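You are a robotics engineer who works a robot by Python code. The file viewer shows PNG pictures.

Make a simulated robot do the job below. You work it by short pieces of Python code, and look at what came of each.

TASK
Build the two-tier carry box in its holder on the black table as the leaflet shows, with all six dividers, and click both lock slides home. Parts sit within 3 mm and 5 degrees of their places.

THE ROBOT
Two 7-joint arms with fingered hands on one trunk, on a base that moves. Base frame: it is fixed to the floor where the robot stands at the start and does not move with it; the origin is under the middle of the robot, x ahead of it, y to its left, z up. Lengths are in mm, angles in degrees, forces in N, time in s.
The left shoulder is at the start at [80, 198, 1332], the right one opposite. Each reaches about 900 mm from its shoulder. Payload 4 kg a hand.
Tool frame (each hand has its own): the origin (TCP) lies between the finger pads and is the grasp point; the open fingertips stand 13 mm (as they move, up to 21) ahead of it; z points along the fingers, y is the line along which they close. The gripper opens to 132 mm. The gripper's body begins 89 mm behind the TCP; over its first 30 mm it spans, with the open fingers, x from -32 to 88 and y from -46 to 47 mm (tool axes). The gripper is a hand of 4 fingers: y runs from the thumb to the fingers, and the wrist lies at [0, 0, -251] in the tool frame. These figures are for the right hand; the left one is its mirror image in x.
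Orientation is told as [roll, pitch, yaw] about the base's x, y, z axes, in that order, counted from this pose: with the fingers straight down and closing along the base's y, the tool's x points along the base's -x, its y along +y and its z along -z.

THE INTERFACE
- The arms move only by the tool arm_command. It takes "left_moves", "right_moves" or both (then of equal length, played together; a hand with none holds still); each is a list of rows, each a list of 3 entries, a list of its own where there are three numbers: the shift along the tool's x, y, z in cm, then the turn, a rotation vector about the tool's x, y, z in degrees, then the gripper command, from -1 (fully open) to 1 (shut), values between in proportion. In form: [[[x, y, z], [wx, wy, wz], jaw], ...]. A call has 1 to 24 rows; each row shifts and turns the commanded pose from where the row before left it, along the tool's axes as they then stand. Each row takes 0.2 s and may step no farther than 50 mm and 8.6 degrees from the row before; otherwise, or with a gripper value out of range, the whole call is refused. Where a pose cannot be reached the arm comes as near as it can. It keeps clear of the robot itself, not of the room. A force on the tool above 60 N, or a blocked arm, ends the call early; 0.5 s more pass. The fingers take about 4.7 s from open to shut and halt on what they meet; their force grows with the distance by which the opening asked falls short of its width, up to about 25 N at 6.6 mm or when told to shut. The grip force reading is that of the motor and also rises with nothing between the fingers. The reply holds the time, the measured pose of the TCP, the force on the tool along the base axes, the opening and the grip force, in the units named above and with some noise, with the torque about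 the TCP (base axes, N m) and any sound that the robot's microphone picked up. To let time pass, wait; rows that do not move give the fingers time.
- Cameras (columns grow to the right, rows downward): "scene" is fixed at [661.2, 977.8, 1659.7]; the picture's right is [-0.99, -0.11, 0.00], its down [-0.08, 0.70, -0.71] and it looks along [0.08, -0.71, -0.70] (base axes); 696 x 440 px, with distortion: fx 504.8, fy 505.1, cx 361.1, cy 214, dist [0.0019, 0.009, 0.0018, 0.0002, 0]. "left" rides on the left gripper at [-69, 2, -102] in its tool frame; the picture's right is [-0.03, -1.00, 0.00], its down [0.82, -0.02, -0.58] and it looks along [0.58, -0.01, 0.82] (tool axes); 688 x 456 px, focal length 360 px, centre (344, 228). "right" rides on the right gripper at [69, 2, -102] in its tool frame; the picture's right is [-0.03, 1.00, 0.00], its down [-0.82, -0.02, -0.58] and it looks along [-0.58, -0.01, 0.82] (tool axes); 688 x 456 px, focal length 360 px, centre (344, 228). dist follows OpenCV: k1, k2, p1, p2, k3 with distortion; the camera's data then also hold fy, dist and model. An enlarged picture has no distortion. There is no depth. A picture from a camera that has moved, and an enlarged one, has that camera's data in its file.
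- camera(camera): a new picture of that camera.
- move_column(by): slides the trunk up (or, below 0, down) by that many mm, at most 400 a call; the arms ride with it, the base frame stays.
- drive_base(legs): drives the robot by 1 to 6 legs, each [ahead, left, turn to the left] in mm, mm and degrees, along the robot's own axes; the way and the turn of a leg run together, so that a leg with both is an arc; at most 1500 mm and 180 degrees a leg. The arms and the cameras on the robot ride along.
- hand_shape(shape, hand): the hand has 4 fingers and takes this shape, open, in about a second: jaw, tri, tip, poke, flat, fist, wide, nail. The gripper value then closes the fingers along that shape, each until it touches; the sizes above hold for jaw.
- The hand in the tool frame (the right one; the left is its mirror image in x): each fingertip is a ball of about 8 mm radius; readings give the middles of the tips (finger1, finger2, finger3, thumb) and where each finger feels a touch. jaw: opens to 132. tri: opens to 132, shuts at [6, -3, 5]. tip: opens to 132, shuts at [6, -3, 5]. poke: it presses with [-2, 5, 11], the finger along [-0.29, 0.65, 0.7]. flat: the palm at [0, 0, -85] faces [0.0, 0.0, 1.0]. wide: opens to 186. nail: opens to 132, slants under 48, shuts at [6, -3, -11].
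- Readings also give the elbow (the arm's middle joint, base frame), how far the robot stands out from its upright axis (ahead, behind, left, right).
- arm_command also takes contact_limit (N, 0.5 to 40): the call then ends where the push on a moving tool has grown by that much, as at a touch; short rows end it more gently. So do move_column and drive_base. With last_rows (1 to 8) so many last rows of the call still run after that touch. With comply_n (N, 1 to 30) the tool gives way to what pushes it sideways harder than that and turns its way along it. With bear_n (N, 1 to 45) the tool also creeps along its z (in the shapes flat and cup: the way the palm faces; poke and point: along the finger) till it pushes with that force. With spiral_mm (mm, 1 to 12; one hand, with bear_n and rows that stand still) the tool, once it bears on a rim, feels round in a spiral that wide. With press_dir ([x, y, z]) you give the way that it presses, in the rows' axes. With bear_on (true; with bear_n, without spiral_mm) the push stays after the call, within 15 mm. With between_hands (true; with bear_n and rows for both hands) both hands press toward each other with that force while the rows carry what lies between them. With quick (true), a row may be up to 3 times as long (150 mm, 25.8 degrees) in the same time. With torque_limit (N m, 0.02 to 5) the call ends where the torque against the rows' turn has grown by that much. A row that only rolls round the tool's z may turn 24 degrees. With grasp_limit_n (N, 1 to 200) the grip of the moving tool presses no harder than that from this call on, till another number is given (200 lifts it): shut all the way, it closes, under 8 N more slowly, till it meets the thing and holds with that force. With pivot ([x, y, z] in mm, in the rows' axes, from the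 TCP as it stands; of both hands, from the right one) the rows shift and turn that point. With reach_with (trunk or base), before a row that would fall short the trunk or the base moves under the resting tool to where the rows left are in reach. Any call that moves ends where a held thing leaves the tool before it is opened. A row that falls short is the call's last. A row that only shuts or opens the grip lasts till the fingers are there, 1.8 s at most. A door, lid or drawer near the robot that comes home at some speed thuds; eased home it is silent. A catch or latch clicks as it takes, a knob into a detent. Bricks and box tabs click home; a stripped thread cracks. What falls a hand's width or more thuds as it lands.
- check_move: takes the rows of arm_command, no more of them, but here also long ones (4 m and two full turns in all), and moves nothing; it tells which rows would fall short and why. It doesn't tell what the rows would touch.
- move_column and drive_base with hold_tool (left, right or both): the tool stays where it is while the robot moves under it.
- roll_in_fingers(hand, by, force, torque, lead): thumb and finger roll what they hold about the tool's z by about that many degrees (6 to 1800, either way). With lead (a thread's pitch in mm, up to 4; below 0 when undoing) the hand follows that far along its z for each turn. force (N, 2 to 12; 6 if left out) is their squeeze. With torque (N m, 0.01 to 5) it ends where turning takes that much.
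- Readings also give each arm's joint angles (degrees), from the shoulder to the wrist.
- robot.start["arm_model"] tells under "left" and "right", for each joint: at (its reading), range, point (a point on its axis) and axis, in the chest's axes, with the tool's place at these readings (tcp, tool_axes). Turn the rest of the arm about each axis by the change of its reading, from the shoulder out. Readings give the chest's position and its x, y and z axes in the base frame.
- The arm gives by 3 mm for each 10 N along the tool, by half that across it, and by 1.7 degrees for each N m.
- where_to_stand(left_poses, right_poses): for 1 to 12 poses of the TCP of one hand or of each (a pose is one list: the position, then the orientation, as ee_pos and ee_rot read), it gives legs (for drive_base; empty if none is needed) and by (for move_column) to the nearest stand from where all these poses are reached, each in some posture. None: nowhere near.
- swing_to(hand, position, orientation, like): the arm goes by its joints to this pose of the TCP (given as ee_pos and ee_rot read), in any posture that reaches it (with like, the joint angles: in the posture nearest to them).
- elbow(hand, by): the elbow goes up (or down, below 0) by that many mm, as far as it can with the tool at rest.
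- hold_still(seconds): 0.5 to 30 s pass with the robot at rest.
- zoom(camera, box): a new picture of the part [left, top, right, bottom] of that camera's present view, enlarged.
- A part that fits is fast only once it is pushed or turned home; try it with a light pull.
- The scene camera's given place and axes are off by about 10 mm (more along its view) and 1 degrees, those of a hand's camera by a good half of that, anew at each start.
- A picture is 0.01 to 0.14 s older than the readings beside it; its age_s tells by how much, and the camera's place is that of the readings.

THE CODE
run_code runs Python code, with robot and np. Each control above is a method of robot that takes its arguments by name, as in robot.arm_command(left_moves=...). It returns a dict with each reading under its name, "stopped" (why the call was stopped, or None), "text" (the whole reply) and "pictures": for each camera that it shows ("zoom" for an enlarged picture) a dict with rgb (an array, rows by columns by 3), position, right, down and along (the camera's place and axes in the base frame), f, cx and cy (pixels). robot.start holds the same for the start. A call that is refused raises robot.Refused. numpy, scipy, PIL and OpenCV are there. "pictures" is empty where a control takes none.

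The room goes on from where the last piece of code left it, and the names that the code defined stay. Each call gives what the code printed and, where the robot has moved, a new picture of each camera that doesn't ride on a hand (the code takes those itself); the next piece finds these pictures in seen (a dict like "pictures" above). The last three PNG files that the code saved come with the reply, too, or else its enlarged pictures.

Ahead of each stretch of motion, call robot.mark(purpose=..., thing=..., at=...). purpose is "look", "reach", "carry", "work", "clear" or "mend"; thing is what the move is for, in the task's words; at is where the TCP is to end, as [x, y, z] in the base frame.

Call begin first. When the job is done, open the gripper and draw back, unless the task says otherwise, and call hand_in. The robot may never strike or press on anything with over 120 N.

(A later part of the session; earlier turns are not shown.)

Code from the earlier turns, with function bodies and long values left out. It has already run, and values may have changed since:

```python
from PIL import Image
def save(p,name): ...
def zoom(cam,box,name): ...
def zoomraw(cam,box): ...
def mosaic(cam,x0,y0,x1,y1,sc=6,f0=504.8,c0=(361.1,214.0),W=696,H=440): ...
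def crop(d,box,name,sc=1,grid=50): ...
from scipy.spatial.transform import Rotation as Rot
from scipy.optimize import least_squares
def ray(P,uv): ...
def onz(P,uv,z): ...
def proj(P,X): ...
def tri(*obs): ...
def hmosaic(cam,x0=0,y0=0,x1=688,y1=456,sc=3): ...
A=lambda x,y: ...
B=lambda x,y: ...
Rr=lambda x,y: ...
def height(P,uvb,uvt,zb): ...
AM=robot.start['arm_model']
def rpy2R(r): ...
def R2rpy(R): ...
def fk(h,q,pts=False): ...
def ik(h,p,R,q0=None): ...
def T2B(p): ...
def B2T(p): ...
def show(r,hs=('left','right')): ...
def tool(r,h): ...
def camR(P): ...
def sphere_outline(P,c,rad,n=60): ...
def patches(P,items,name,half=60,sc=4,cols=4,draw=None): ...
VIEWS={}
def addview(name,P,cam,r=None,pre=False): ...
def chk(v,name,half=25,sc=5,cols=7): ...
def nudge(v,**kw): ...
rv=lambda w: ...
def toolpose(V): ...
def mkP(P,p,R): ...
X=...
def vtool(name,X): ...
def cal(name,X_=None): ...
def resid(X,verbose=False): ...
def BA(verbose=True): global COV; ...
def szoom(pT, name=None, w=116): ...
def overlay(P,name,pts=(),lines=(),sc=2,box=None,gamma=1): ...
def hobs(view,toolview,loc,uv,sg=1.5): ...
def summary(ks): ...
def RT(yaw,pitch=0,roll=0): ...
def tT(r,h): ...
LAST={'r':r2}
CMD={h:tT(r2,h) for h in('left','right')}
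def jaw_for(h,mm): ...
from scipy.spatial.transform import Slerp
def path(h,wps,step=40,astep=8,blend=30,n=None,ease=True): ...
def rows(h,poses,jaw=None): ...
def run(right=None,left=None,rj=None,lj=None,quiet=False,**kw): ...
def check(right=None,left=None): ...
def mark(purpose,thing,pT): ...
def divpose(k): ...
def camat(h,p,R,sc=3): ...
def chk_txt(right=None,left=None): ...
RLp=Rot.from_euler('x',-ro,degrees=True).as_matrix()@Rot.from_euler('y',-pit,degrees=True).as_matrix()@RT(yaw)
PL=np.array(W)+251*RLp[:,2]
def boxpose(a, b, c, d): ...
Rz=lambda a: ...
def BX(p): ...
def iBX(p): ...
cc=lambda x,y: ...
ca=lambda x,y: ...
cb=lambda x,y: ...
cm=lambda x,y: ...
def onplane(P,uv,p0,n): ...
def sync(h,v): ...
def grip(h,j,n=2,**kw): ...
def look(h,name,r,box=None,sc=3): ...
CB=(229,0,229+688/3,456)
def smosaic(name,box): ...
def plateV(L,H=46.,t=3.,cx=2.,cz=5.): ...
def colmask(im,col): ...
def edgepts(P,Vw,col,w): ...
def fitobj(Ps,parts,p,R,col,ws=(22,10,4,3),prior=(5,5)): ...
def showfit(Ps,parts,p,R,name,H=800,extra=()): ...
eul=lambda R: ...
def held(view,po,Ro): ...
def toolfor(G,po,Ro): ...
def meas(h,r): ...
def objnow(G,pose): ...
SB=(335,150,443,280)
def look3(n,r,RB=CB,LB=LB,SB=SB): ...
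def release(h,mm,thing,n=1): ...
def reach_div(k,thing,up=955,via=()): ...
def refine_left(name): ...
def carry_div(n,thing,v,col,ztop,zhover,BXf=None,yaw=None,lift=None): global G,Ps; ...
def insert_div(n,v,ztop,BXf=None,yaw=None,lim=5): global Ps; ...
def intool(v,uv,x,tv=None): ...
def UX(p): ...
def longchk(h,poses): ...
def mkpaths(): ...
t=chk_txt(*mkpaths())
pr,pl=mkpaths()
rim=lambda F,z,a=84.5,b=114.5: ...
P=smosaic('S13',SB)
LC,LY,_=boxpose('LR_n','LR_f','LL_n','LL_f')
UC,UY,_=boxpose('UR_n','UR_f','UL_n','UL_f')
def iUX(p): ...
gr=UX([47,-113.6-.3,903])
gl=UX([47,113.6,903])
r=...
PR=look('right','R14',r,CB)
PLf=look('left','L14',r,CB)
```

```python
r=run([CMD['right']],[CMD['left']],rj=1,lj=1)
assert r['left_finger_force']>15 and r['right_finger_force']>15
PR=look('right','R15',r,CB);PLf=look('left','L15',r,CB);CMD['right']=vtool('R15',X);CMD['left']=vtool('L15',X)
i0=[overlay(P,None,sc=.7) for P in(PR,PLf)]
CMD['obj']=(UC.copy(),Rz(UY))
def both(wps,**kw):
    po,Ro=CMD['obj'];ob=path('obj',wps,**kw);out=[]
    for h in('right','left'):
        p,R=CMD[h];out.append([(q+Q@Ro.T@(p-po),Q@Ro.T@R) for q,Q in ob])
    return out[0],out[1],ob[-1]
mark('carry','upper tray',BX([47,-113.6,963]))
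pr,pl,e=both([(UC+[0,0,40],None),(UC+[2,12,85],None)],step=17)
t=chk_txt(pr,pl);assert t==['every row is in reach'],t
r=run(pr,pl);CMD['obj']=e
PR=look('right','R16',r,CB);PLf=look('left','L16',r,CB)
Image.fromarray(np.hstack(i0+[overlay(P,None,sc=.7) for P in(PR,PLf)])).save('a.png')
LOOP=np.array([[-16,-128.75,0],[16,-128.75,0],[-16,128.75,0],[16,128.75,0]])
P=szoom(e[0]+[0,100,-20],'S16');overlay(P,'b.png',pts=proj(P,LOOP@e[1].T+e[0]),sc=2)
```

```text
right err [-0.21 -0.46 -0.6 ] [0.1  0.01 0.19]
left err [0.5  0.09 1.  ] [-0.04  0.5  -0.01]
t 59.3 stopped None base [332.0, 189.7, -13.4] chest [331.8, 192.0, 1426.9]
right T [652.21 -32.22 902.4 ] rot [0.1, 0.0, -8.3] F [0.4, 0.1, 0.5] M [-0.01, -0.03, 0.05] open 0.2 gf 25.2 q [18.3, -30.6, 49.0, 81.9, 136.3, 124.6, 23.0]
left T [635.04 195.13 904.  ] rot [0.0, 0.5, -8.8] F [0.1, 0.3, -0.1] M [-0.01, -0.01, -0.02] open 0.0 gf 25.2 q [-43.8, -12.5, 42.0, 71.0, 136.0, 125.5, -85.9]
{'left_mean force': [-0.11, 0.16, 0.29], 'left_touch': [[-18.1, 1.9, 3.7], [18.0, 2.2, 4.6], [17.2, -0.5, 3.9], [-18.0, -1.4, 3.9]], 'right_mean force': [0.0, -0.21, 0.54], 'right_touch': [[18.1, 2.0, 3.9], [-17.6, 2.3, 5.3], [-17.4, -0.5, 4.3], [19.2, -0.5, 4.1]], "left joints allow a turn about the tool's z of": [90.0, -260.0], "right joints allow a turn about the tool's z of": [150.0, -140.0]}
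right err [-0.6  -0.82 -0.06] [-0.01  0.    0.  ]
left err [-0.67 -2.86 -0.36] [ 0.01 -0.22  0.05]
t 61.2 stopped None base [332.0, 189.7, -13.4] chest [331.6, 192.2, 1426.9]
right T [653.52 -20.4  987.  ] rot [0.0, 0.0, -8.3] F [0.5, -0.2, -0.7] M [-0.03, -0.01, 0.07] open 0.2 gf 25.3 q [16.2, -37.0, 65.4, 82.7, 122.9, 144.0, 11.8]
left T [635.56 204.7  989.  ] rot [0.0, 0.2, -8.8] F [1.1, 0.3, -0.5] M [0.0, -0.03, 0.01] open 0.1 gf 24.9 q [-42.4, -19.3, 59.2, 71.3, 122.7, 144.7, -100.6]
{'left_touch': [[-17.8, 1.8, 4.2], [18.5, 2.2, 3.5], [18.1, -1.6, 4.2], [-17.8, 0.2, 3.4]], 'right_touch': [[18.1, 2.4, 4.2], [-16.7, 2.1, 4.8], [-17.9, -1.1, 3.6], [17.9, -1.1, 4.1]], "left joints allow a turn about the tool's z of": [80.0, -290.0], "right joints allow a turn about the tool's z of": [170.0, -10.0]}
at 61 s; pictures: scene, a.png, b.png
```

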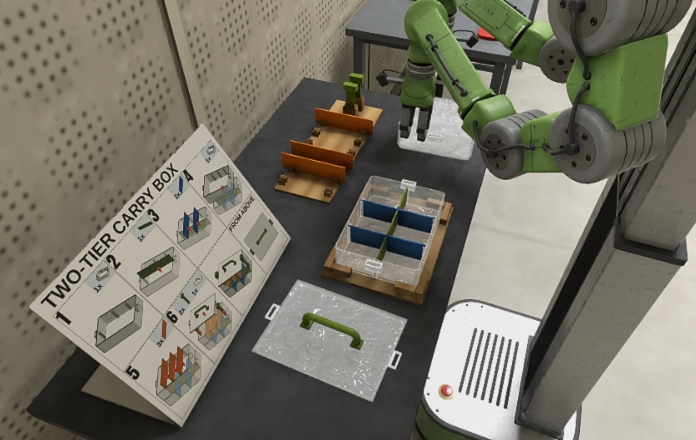

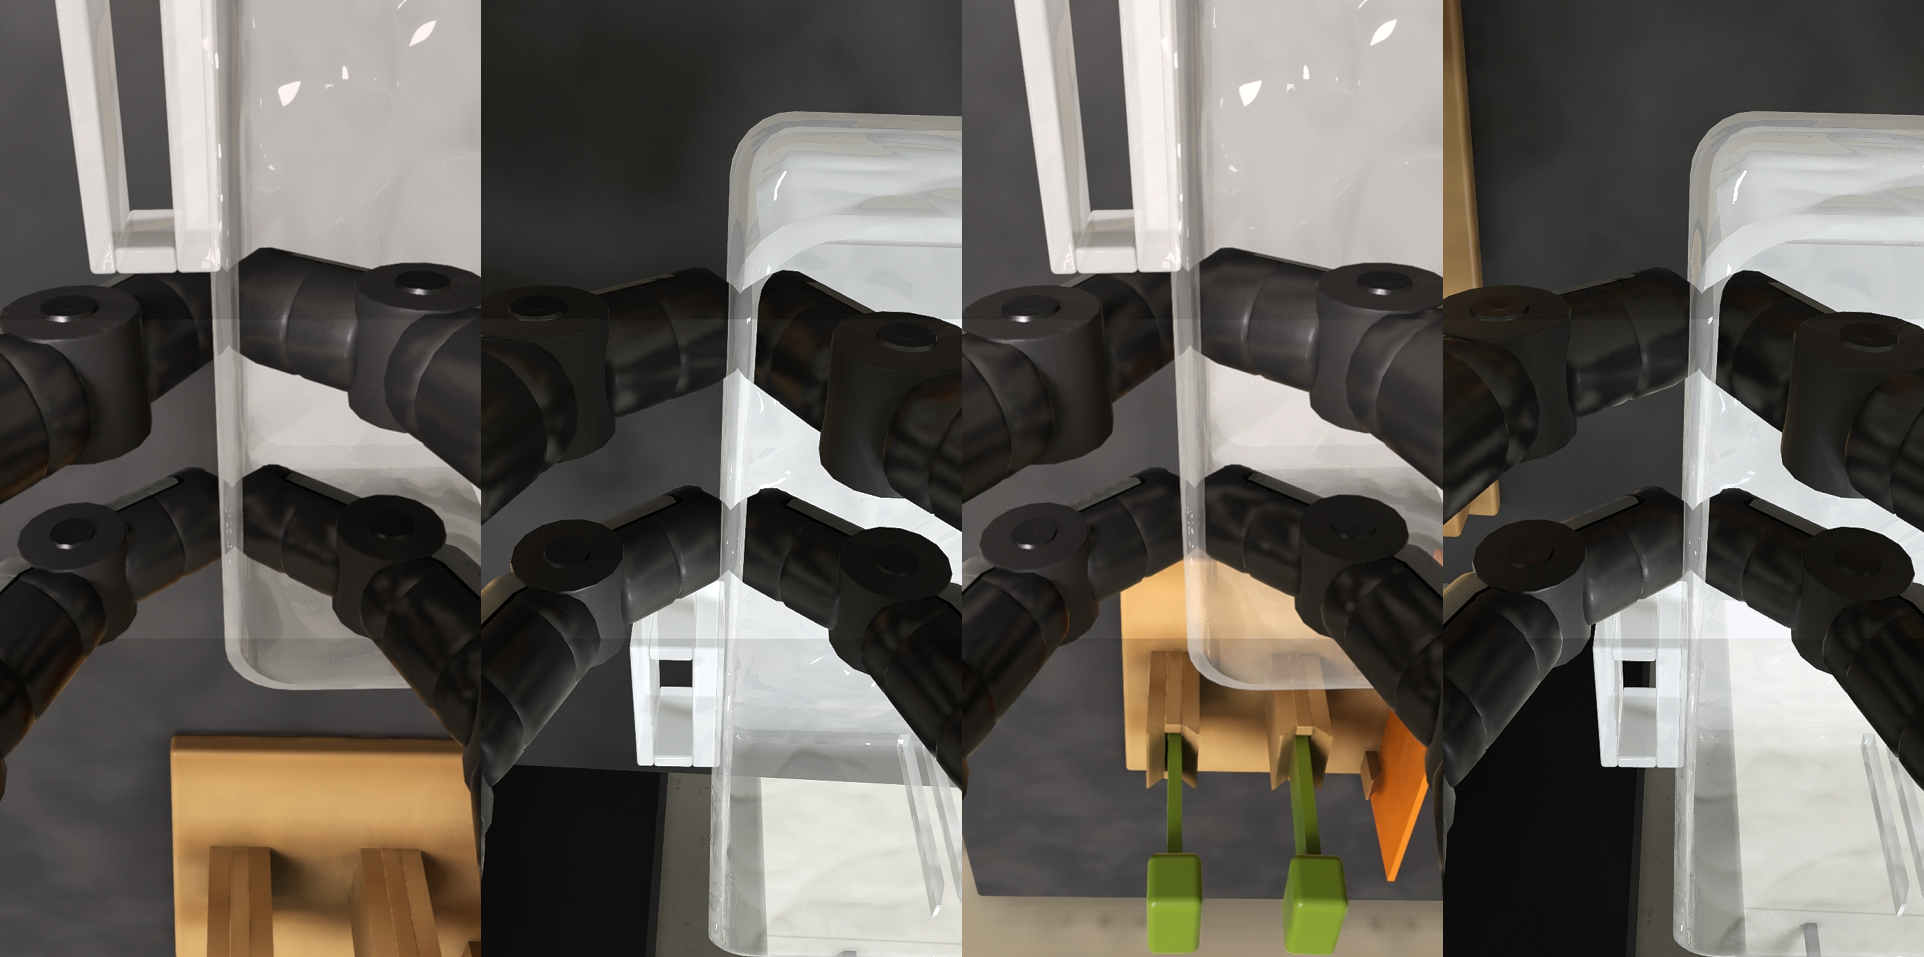

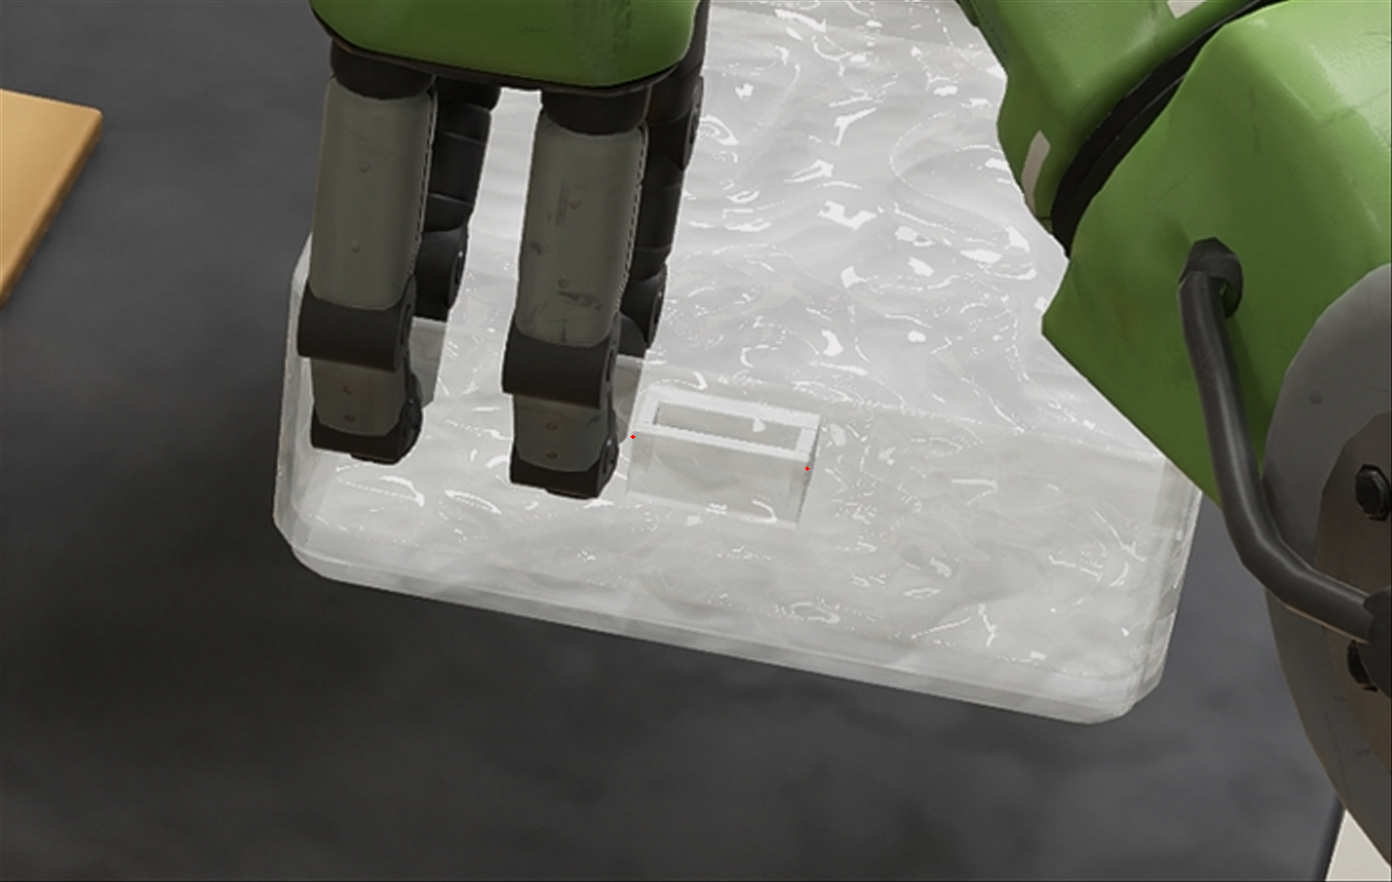

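```python
pr,pl,e=both([(BX([0,-8,997]),Rz(LY)),(BX([0,0,989]),None)],step=28)
t=chk_txt(pr,pl);assert t==['every row is in reach'],t
r=run(pr,pl);CMD['obj']=e
PR=look('right','R17',r);PLf=look('left','L17',r)
LL=[X[k] for k in('LR_n','LR_f','LL_n','LL_f')]
Image.fromarray(np.hstack([overlay(P,None,pts=proj(P,np.vstack([LL,LOOP@e[1].T+e[0]])),sc=1,box=(600,0,1500,1368)) for P in(PR,PLf)])).save('a.png')
P=smosaic('S17',(330,140,462,290));overlay(P,'b.png',pts=proj(P,np.vstack([LL,LOOP@e[1].T+e[0]])),sc=1.6)
```

```text
right err [  -8.74 -279.54    9.77] [-0.01  0.11  2.47]
left err [ -19.21 -281.07    7.77] [-0.3  -0.23  2.82]
t 62.7 stopped stopped in row 4 (right hand): the arm was blocked (upper arm on the robot's body); the commanded pose is now the measured one base [332.0, 189.7, -13.4] chest [331.2, 191.6, 1423.1]
right T [656.16  17.11 988.6 ] rot [0.0, 0.1, -8.9] F [-0.3, -0.7, -0.2] M [-0.01, -0.02, 0.14] open 0.2 gf 24.9 q [9.1, -40.9, 70.1, 81.3, 123.5, 143.2, 20.1]
left T [639.98 243.35 988.9 ] rot [-0.3, 0.2, -9.1] F [0.1, 0.1, -0.3] M [0.04, -0.05, 0.02] open 0.3 gf 25.3 q [-37.3, -22.4, 57.2, 79.1, 118.0, 150.8, -110.9]
{'left_touch': [[-18.3, 1.7, 3.3], [17.3, 2.7, 4.5], [17.8, -1.4, 3.3], [-17.6, -1.4, 4.0]], 'right_touch': [[17.8, 2.4, 3.9], [-17.2, 2.5, 5.2], [-17.9, -0.7, 4.4], [17.8, -0.5, 5.0]], "left joints allow a turn about the tool's z of": [80.0, -290.0], "right joints allow a turn about the tool's z of": [170.0, 0.0], 'the right upper arm leant on something, up to 42 N': '', 'hardest press of base, trunk or arm so far': '39 N', 'stops so far': 1, 'stopped in row 4 (right hand)': "the arm was blocked (upper arm on the robot's body); the commanded pose is now the measured one"}
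at 63 s; hardest press of base, trunk or arm so far: 39 N; pictures: scene, a.png, b.png
```

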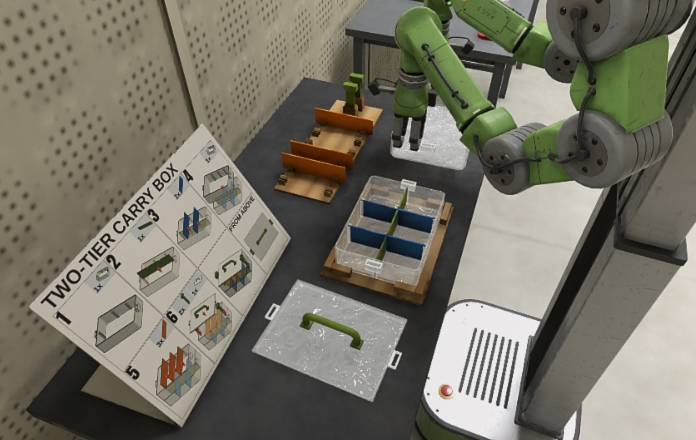

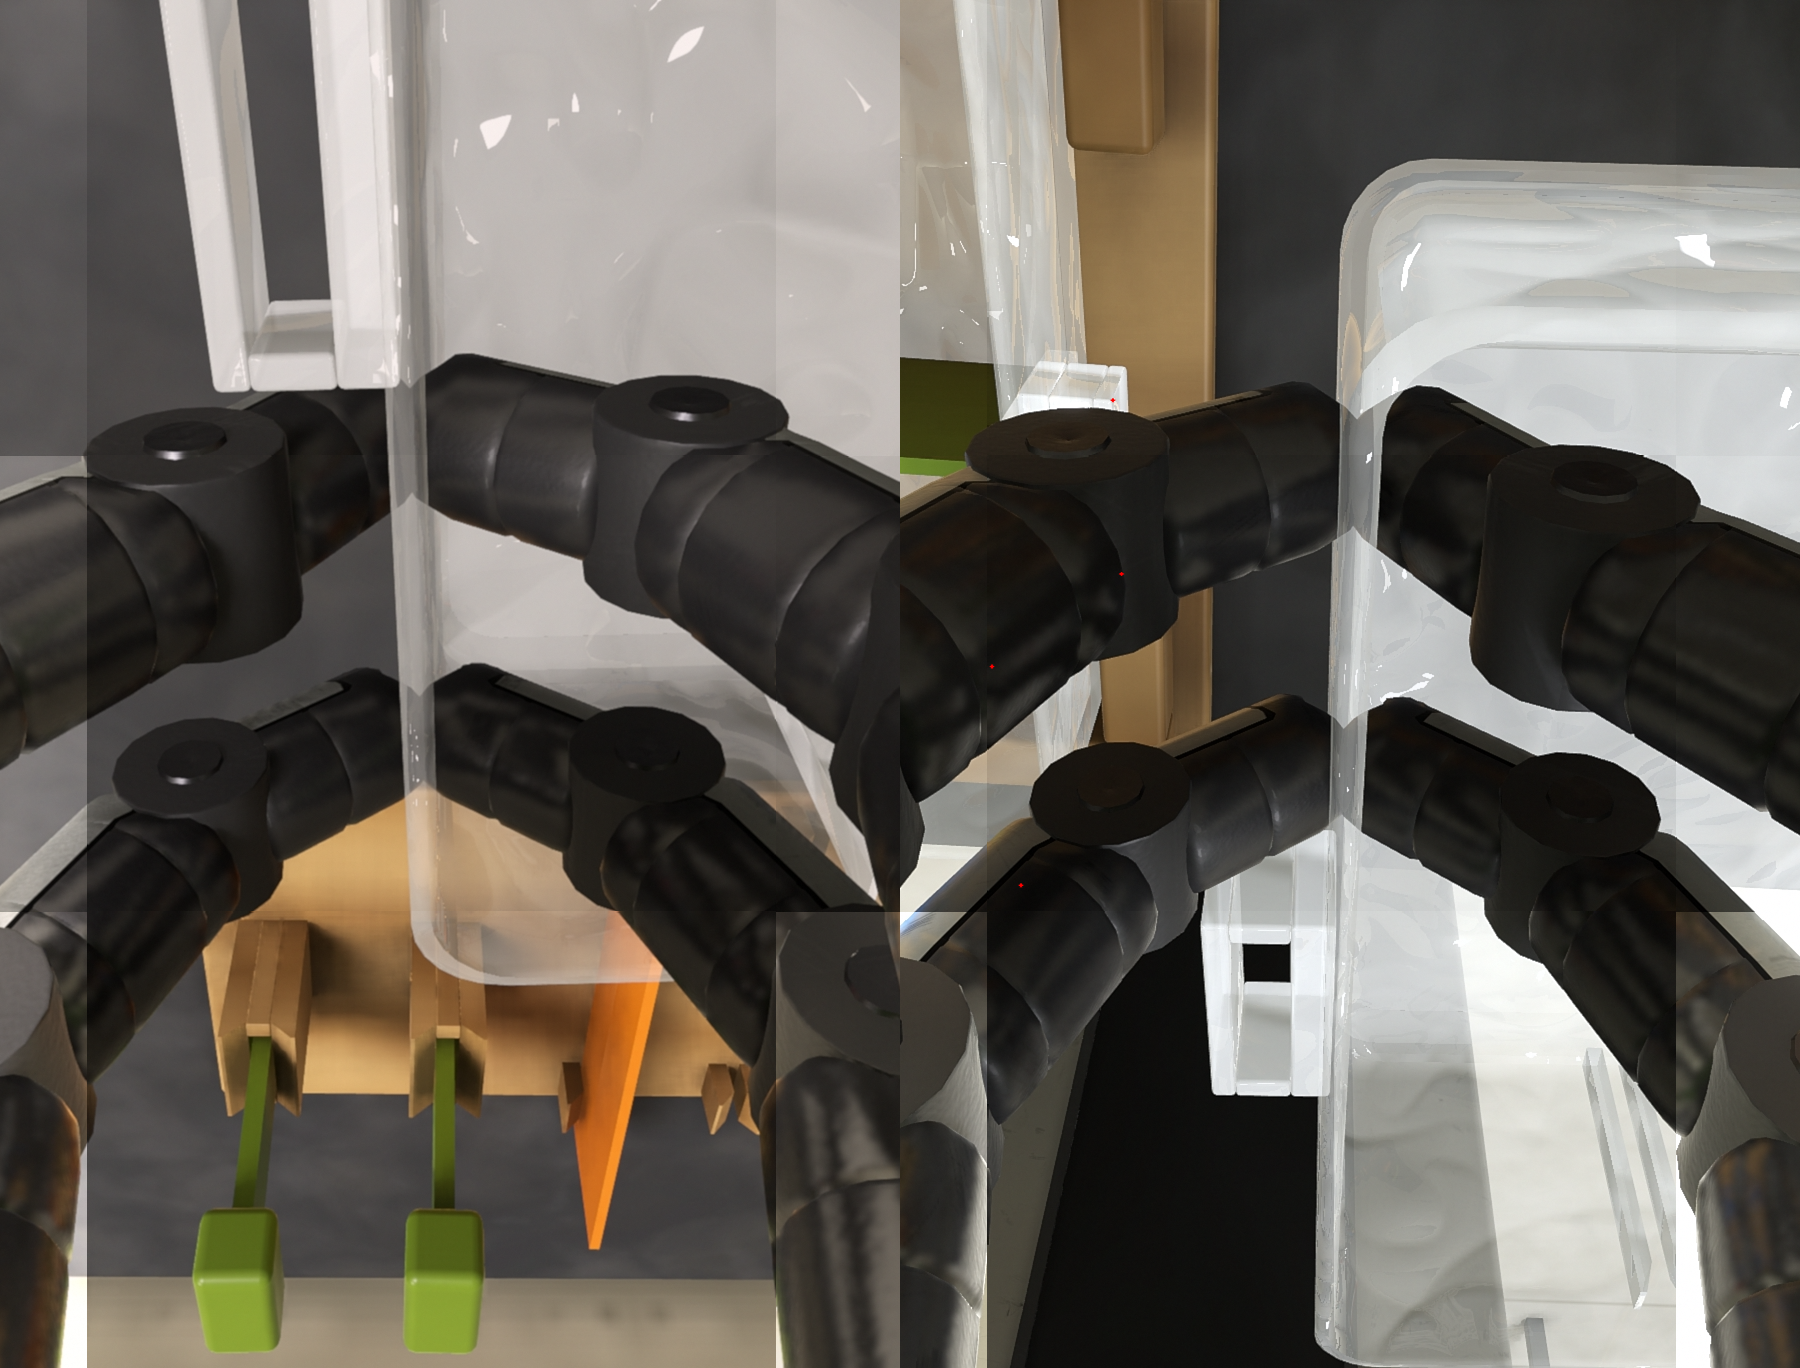

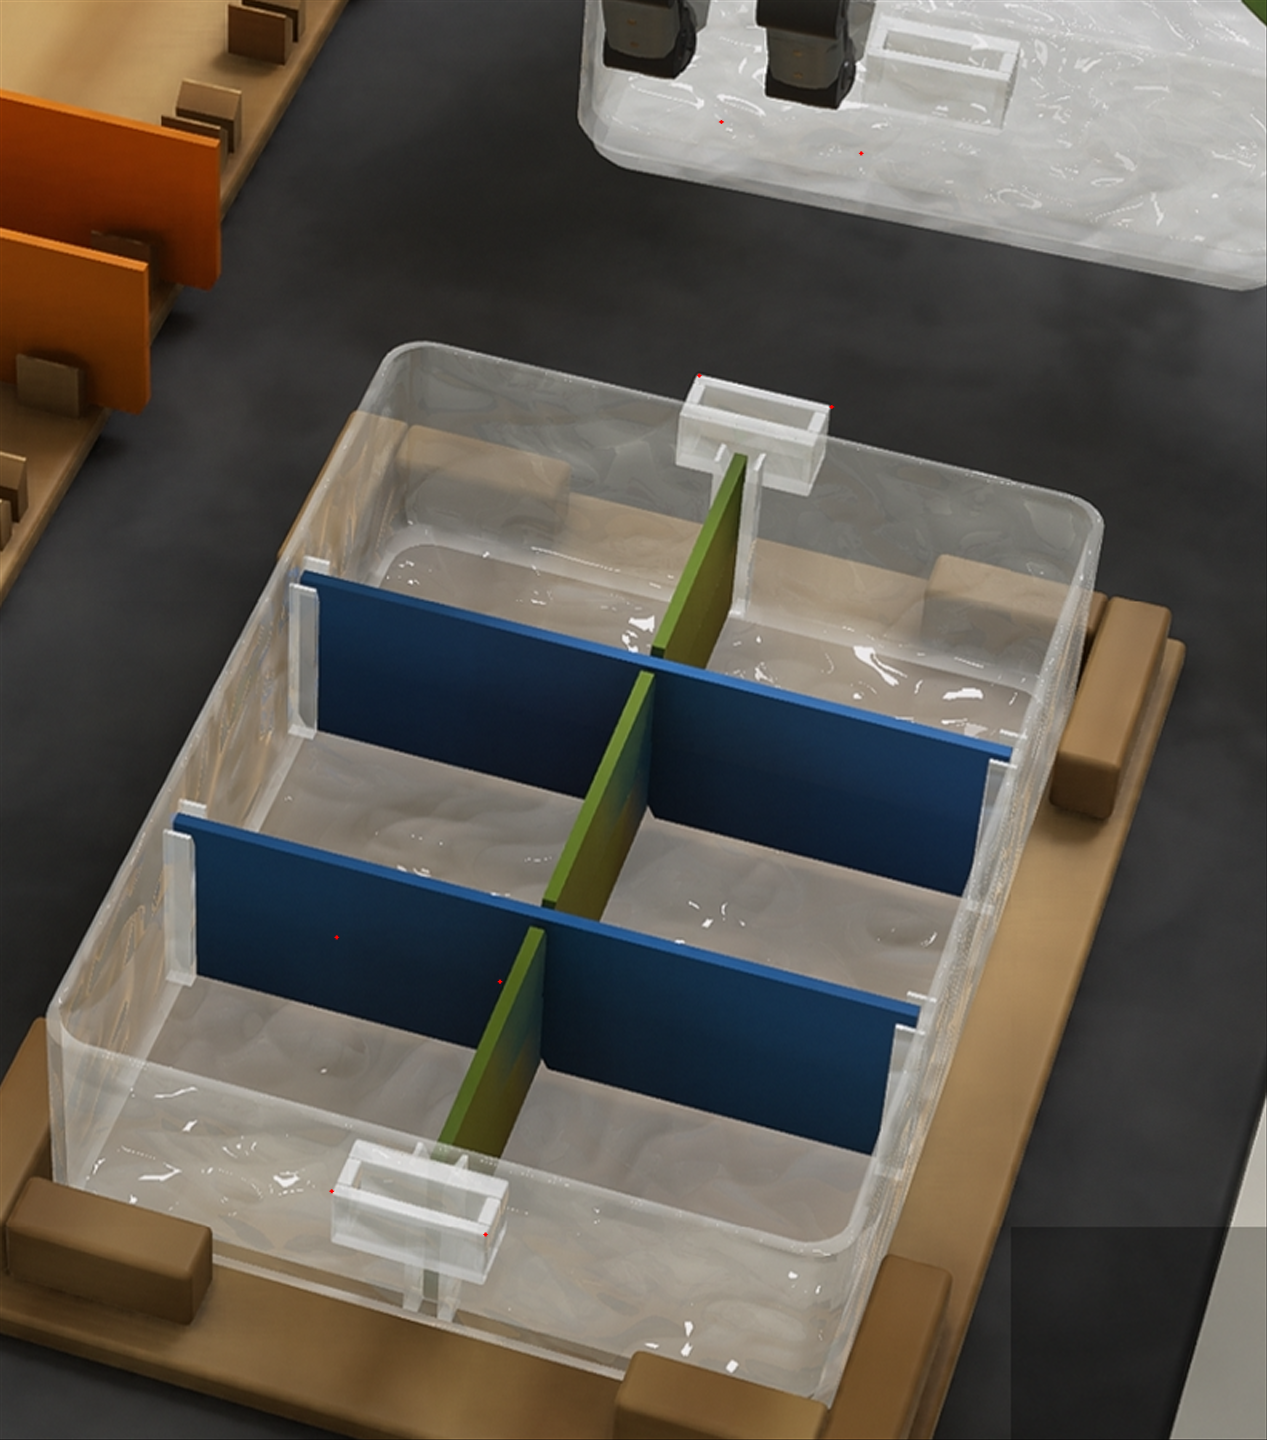

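```python
print(r['text'])
CH=B2T(r['chest position']);print(CH)
def family(h,p,R,ch,q0):
    m=AM[h];lo,hi=np.array(m['range']).T;out=[]
    for j2 in range(-65,70,5):
        def f(q):
            a,b=fk(h,q);return np.r_[a-(np.array(p)-ch),300*Rot.from_matrix(b@R.T).as_rotvec(),10*(q[1]-j2)]
        s=least_squares(f,np.clip(q0,lo+1,hi-1),bounds=(lo,hi),max_nfev=40)
        if np.linalg.norm(s.fun)<1: out.append((j2,s.x))
    return (round(out[0][1][0]),out[0][0],out[-1][0]) if out else None
qr=np.array(r['right_joint angles']);ql=np.array(r['left_joint angles'])
for dv in(0,90,140):
    ch=np.array([279,263+dv,1425])
    for pit in(0,-10,-20):
        print(dv,pit,[ (lambda q,e:(q.round().tolist(),round(e,1)))(*ik('right',np.array(p)-ch,RT(1.4,pitch=pit),qr)) for p in((618,287,1105),(612,531,1105),(861,-15,965))])
print(RT(0,pitch=-20)[:,2])
for u in(656,700,740): print(u,family('right',(u,30,988),RT(4),CH,qr))
zoom('scene',[440,0,696,200],'a.png')
```

```text
time: 62.7
left_ee_pos: [678.8, 89.6, 988.9]
left_ee_rot: [-0.3, 0.2, -9.1]
left_force: [0.1, 0.1, -0.3]
left_wrist_torque: [0.04, -0.05, 0.02]
left_opening: 0.3
left_finger_force: 25.3
left_shape: jaw
left_fingertips: [[-18.4, 5.3, 3.8], [17.9, 6.2, 3.8], [17.3, -5.8, 4.0], [-17.9, -6.2, 3.8]]
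left_touch: [[-18.3, 1.7, 3.3], [17.3, 2.7, 4.5], [17.8, -1.4, 3.3], [-17.6, -1.4, 4.0]]
left_joint angles: [-37.3, -22.4, 57.2, 79.1, 118.0, 150.8, -110.9]
left_elbow: [492.2, 318.4, 1149.4]
right_ee_pos: [642.5, -134.3, 988.6]
right_ee_rot: [0.0, 0.1, -8.9]
right_force: [-0.3, -0.7, -0.2]
right_wrist_torque: [-0.01, -0.02, 0.14]
right_opening: 0.2
right_finger_force: 24.9
right_shape: jaw
right_fingertips: [[17.5, 7.1, 4.3], [-17.9, 6.2, 5.1], [-18.6, -5.7, 4.5], [17.6, -5.9, 4.6]]
right_touch: [[17.8, 2.4, 3.9], [-17.2, 2.5, 5.2], [-17.9, -0.7, 4.4], [17.8, -0.5, 5.0]]
right_joint angles: [9.1, -40.9, 70.1, 81.3, 123.5, 143.2, 20.1]
right_elbow: [366.0, -19.3, 1167.2]
left joints allow a turn about the tool's z of: [80.0, -290.0]
right joints allow a turn about the tool's z of: [170.0, 0.0]
the right upper arm leant on something, up to 42 N
trunk travel left (down, up): [-831.0, 9.0]
robot x, y, heading: [332.0, 189.7, -13.4]
stands out: [459.0, 275.0, 317.0, 302.0]
chest position: [331.2, 191.6, 1423.1]
chest axes: [[0.9734, -0.2289, -0.0015], [0.2289, 0.9734, 0.0012], [0.0012, -0.0015, 1.0]]
hardest press of base, trunk or arm so far: 39 N
stops so far: 1
stopped in row 4 (right hand): the arm was blocked (upper arm on the robot's body); the commanded pose is now the measured one
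[ 278.24  262.65 1423.1 ]
0 0 [([-40.0, -39.0, 95.0, 63.0, 106.0, 164.0, 55.0], np.float64(10.1)), ([-61.0, 26.0, 42.0, 50.0, 107.0, 163.0, 77.0], np.float64(0.0)), ([9.0, 16.0, 38.0, 47.0, 136.0, 126.0, 35.0], np.float64(0.0))]
0 -10 [([-46.0, -40.0, 86.0, 79.0, 98.0, 163.0, 56.0], np.float64(0.0)), ([-66.0, 21.0, 44.0, 55.0, 104.0, 155.0, 84.0], np.float64(0.0)), ([10.0, 4.0, 44.0, 56.0, 143.0, 116.0, 40.0], np.float64(0.0))]
0 -20 [([-52.0, -38.0, 72.0, 95.0, 97.0, 155.0, 65.0], np.float64(0.0)), ([-70.0, 16.0, 45.0, 59.0, 101.0, 146.0, 91.0], np.float64(0.0)), ([11.0, -6.0, 47.0, 64.0, 152.0, 104.0, 45.0], np.float64(0.0))]
90 0 [([-27.0, -54.0, 95.0, 79.0, 106.0, 164.0, 41.0], np.float64(15.3)), ([-56.0, -1.0, 75.0, 44.0, 106.0, 164.0, 70.0], np.float64(0.0)), ([19.0, 22.0, 34.0, 42.0, 138.0, 122.0, 28.0], np.float64(0.0))]
90 -10 [([-31.0, -54.0, 86.0, 94.0, 104.0, 160.0, 46.0], np.float64(0.0)), ([-61.0, -4.0, 67.0, 60.0, 96.0, 164.0, 70.0], np.float64(0.0)), ([20.0, 11.0, 41.0, 51.0, 146.0, 114.0, 31.0], np.float64(0.0))]
90 -20 [([-37.0, -49.0, 68.0, 112.0, 105.0, 151.0, 56.0], np.float64(0.0)), ([-66.0, -6.0, 61.0, 71.0, 94.0, 155.0, 78.0], np.float64(0.0)), ([23.0, 1.0, 44.0, 59.0, 156.0, 103.0, 35.0], np.float64(0.0))]
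140 0 [([-17.0, -60.0, 95.0, 85.0, 106.0, 164.0, 32.0], np.float64(14.6)), ([-52.0, -15.0, 87.0, 46.0, 106.0, 164.0, 66.0], np.float64(0.0)), ([24.0, 29.0, 29.0, 38.0, 140.0, 119.0, 25.0], np.float64(0.0))]
140 -10 [([-20.0, -59.0, 85.0, 100.0, 108.0, 158.0, 38.0], np.float64(0.0)), ([-57.0, -17.0, 77.0, 64.0, 96.0, 164.0, 67.0], np.float64(0.0)), ([26.0, 16.0, 37.0, 47.0, 148.0, 112.0, 27.0], np.float64(0.0))]
140 -20 [([-25.0, -53.0, 65.0, 119.0, 112.0, 147.0, 49.0], np.float64(0.0)), ([-63.0, -18.0, 68.0, 77.0, 93.0, 157.0, 73.0], np.float64(0.0)), ([28.0, 6.0, 41.0, 55.0, 158.0, 102.0, 29.0], np.float64(0.0))]
[ 0.34  0.   -0.94]
656 (7, -55, -30)
700 (6, -40, -20)
740 (5, -30, -5)
at 63 s; hardest press of base, trunk or arm so far: 39 N; pictures: a.png
```

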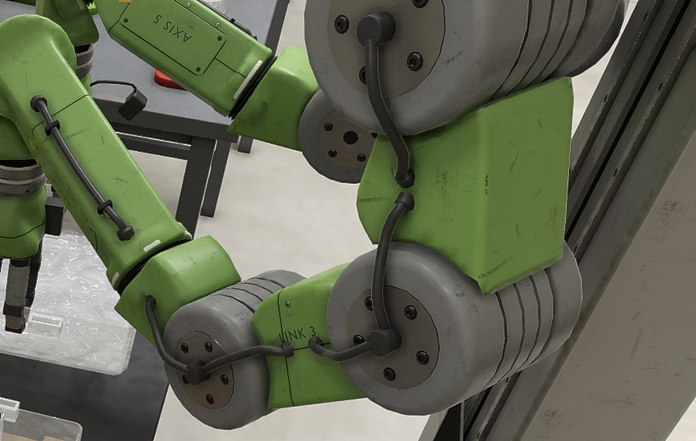

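```python
CMD['right']=vtool('R17',X);CMD['left']=vtool('L17',X)
def trayfromhands():
    a,b=CMD['right'][0],CMD['left'][0];d=b-a;y=np.degrees(np.arctan2(d[1],d[0]))-90
    return (a+b)/2-Rz(y)@[47,0,0]+[0,0,9.3],Rz(y)
CMD['obj']=trayfromhands();print(CMD['obj'][0],eul(CMD['obj'][1]))
o=CMD['obj'][0]
pr,pl,e=both([(o+[55,25,-2],None),(np.array([o[0]+55,215,995]),Rz(2.6)),(np.array([LC[0]+8,290,995]),Rz(LY))],step=15,blend=40)
t=chk_txt(pr,pl);print(len(pr),t);assert t==['every row is in reach'],t
mark('carry','upper tray',BX([47,-113.6,963]))
r=run(pr,pl);CMD['obj']=e
print(r['stands out'])
```

```text
[601.27 127.34 997.56] [0.   0.   4.23]
15 ['every row is in reach']
right err [-0.11  0.52 -0.59] [ 0.11 -0.05  0.07]
left err [-0.48  0.34  0.29] [ 0.21 -0.    0.13]
t 67.0 stopped None base [332.0, 189.7, -13.4] chest [331.4, 192.8, 1422.9]
right T [673.08 178.12 984.2 ] rot [0.1, 0.0, -11.6] F [-0.2, 0.3, -0.4] M [-0.08, -0.07, 0.12] open 0.2 gf 25.4 q [-19.4, -29.1, 61.2, 80.5, 120.2, 147.6, 47.8]
left T [666.99 405.11 986.9 ] rot [-0.1, 0.1, -11.8] F [0.3, 1.0, -0.2] M [0.04, -0.02, -0.03] open 0.7 gf 24.6 q [-10.4, -35.5, 65.3, 82.2, 121.0, 146.6, -137.2]
{'left_touch': [[-17.9, 2.3, 3.6], [17.8, 1.8, 3.1], [18.6, -0.4, 3.8], [-17.5, -0.5, 3.4]], 'right_touch': [[17.7, 1.7, 4.1], [-17.3, 2.2, 3.4], [-18.2, -1.0, 3.6], [18.2, -1.2, 5.0]], "left joints allow a turn about the tool's z of": [50.0, -320.0], "right joints allow a turn about the tool's z of": [130.0, -230.0], 'the right upper arm leant on something, up to 28 N': '', 'hardest press of base, trunk or arm so far': '39 N', 'stops so far': 1}
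[485.0, 275.0, 277.0, 295.0]
at 67 s; hardest press of base, trunk or arm so far: 39 N; pictures: scene
```

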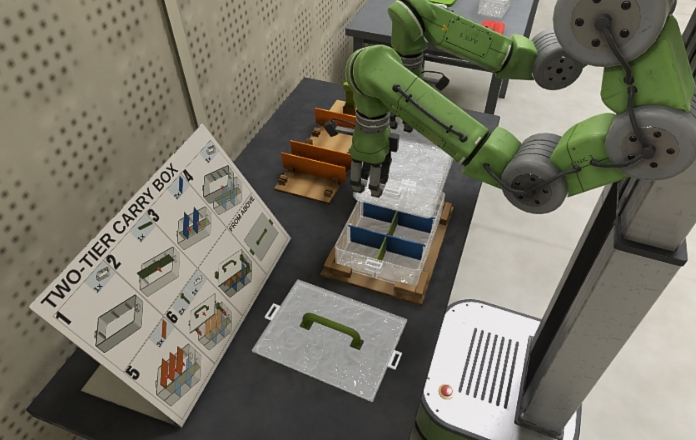

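```python
leg=onz(cal('R1'),(1890,345),0);print('left table leg',leg);assert leg[1]>760
mark('carry','upper tray',BX([47,-113.6,963]))
r=robot.drive_base(legs=[[-5,115,0]]);LAST['r']=r;show(r)
CH=B2T(r['chest position']);print(CH)
PR=look('right','R18',r);PLf=look('left','L18',r);CMD['right']=vtool('R18',X);CMD['left']=vtool('L18',X)
CMD['obj']=e=trayfromhands();print(iBX(e[0]),eul(e[1]))
Image.fromarray(np.hstack([overlay(P,None,pts=proj(P,np.vstack([LL,LOOP@e[1].T+e[0]])),sc=1,box=(600,0,1500,1368)) for P in(PR,PLf)])).save('a.png')
P=smosaic('S18',(330,140,462,290));overlay(P,'b.png',pts=proj(P,np.vstack([LL,LOOP@e[1].T+e[0]])),sc=1.6)
```

```text
left table leg [489.26 902.81   0.  ]
t 68.9 stopped None base [348.3, 306.6, -13.1] chest [353.1, 309.2, 1423.1]
left T [659.95 521.41 987.7 ] rot [-0.6, 0.3, -11.7] F [0.2, -2.2, -1.5] M [0.0, 0.0, -0.01] open 1.1 gf 24.9 q [-10.2, -35.4, 65.4, 82.1, 121.2, 146.8, -137.3]
right T [667.32 294.21 983.6 ] rot [-0.3, 0.0, -11.8] F [0.9, 2.6, 0.3] M [0.03, -0.07, 0.1] open 0.2 gf 25.1 q [-19.5, -29.2, 61.4, 80.5, 119.9, 147.8, 47.9]
{'left_touch': [[-18.1, 1.6, 4.4], [17.3, 1.3, 4.1], [18.2, -0.8, 4.0], [-17.8, -0.7, 4.3]], 'right_touch': [[18.2, 2.4, 4.0], [-18.3, 1.9, 5.1], [-17.4, -0.5, 4.6], [18.4, -1.2, 5.1]], 'hardest press of base, trunk or arm so far': '39 N', 'stops so far': 1}
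[ 272.5   382.14 1423.1 ]
[  1.39  -2.52 995.61] [0.   0.   1.95]
at 69 s; hardest press of base, trunk or arm so far: 39 N; pictures: scene, a.png, b.png
```

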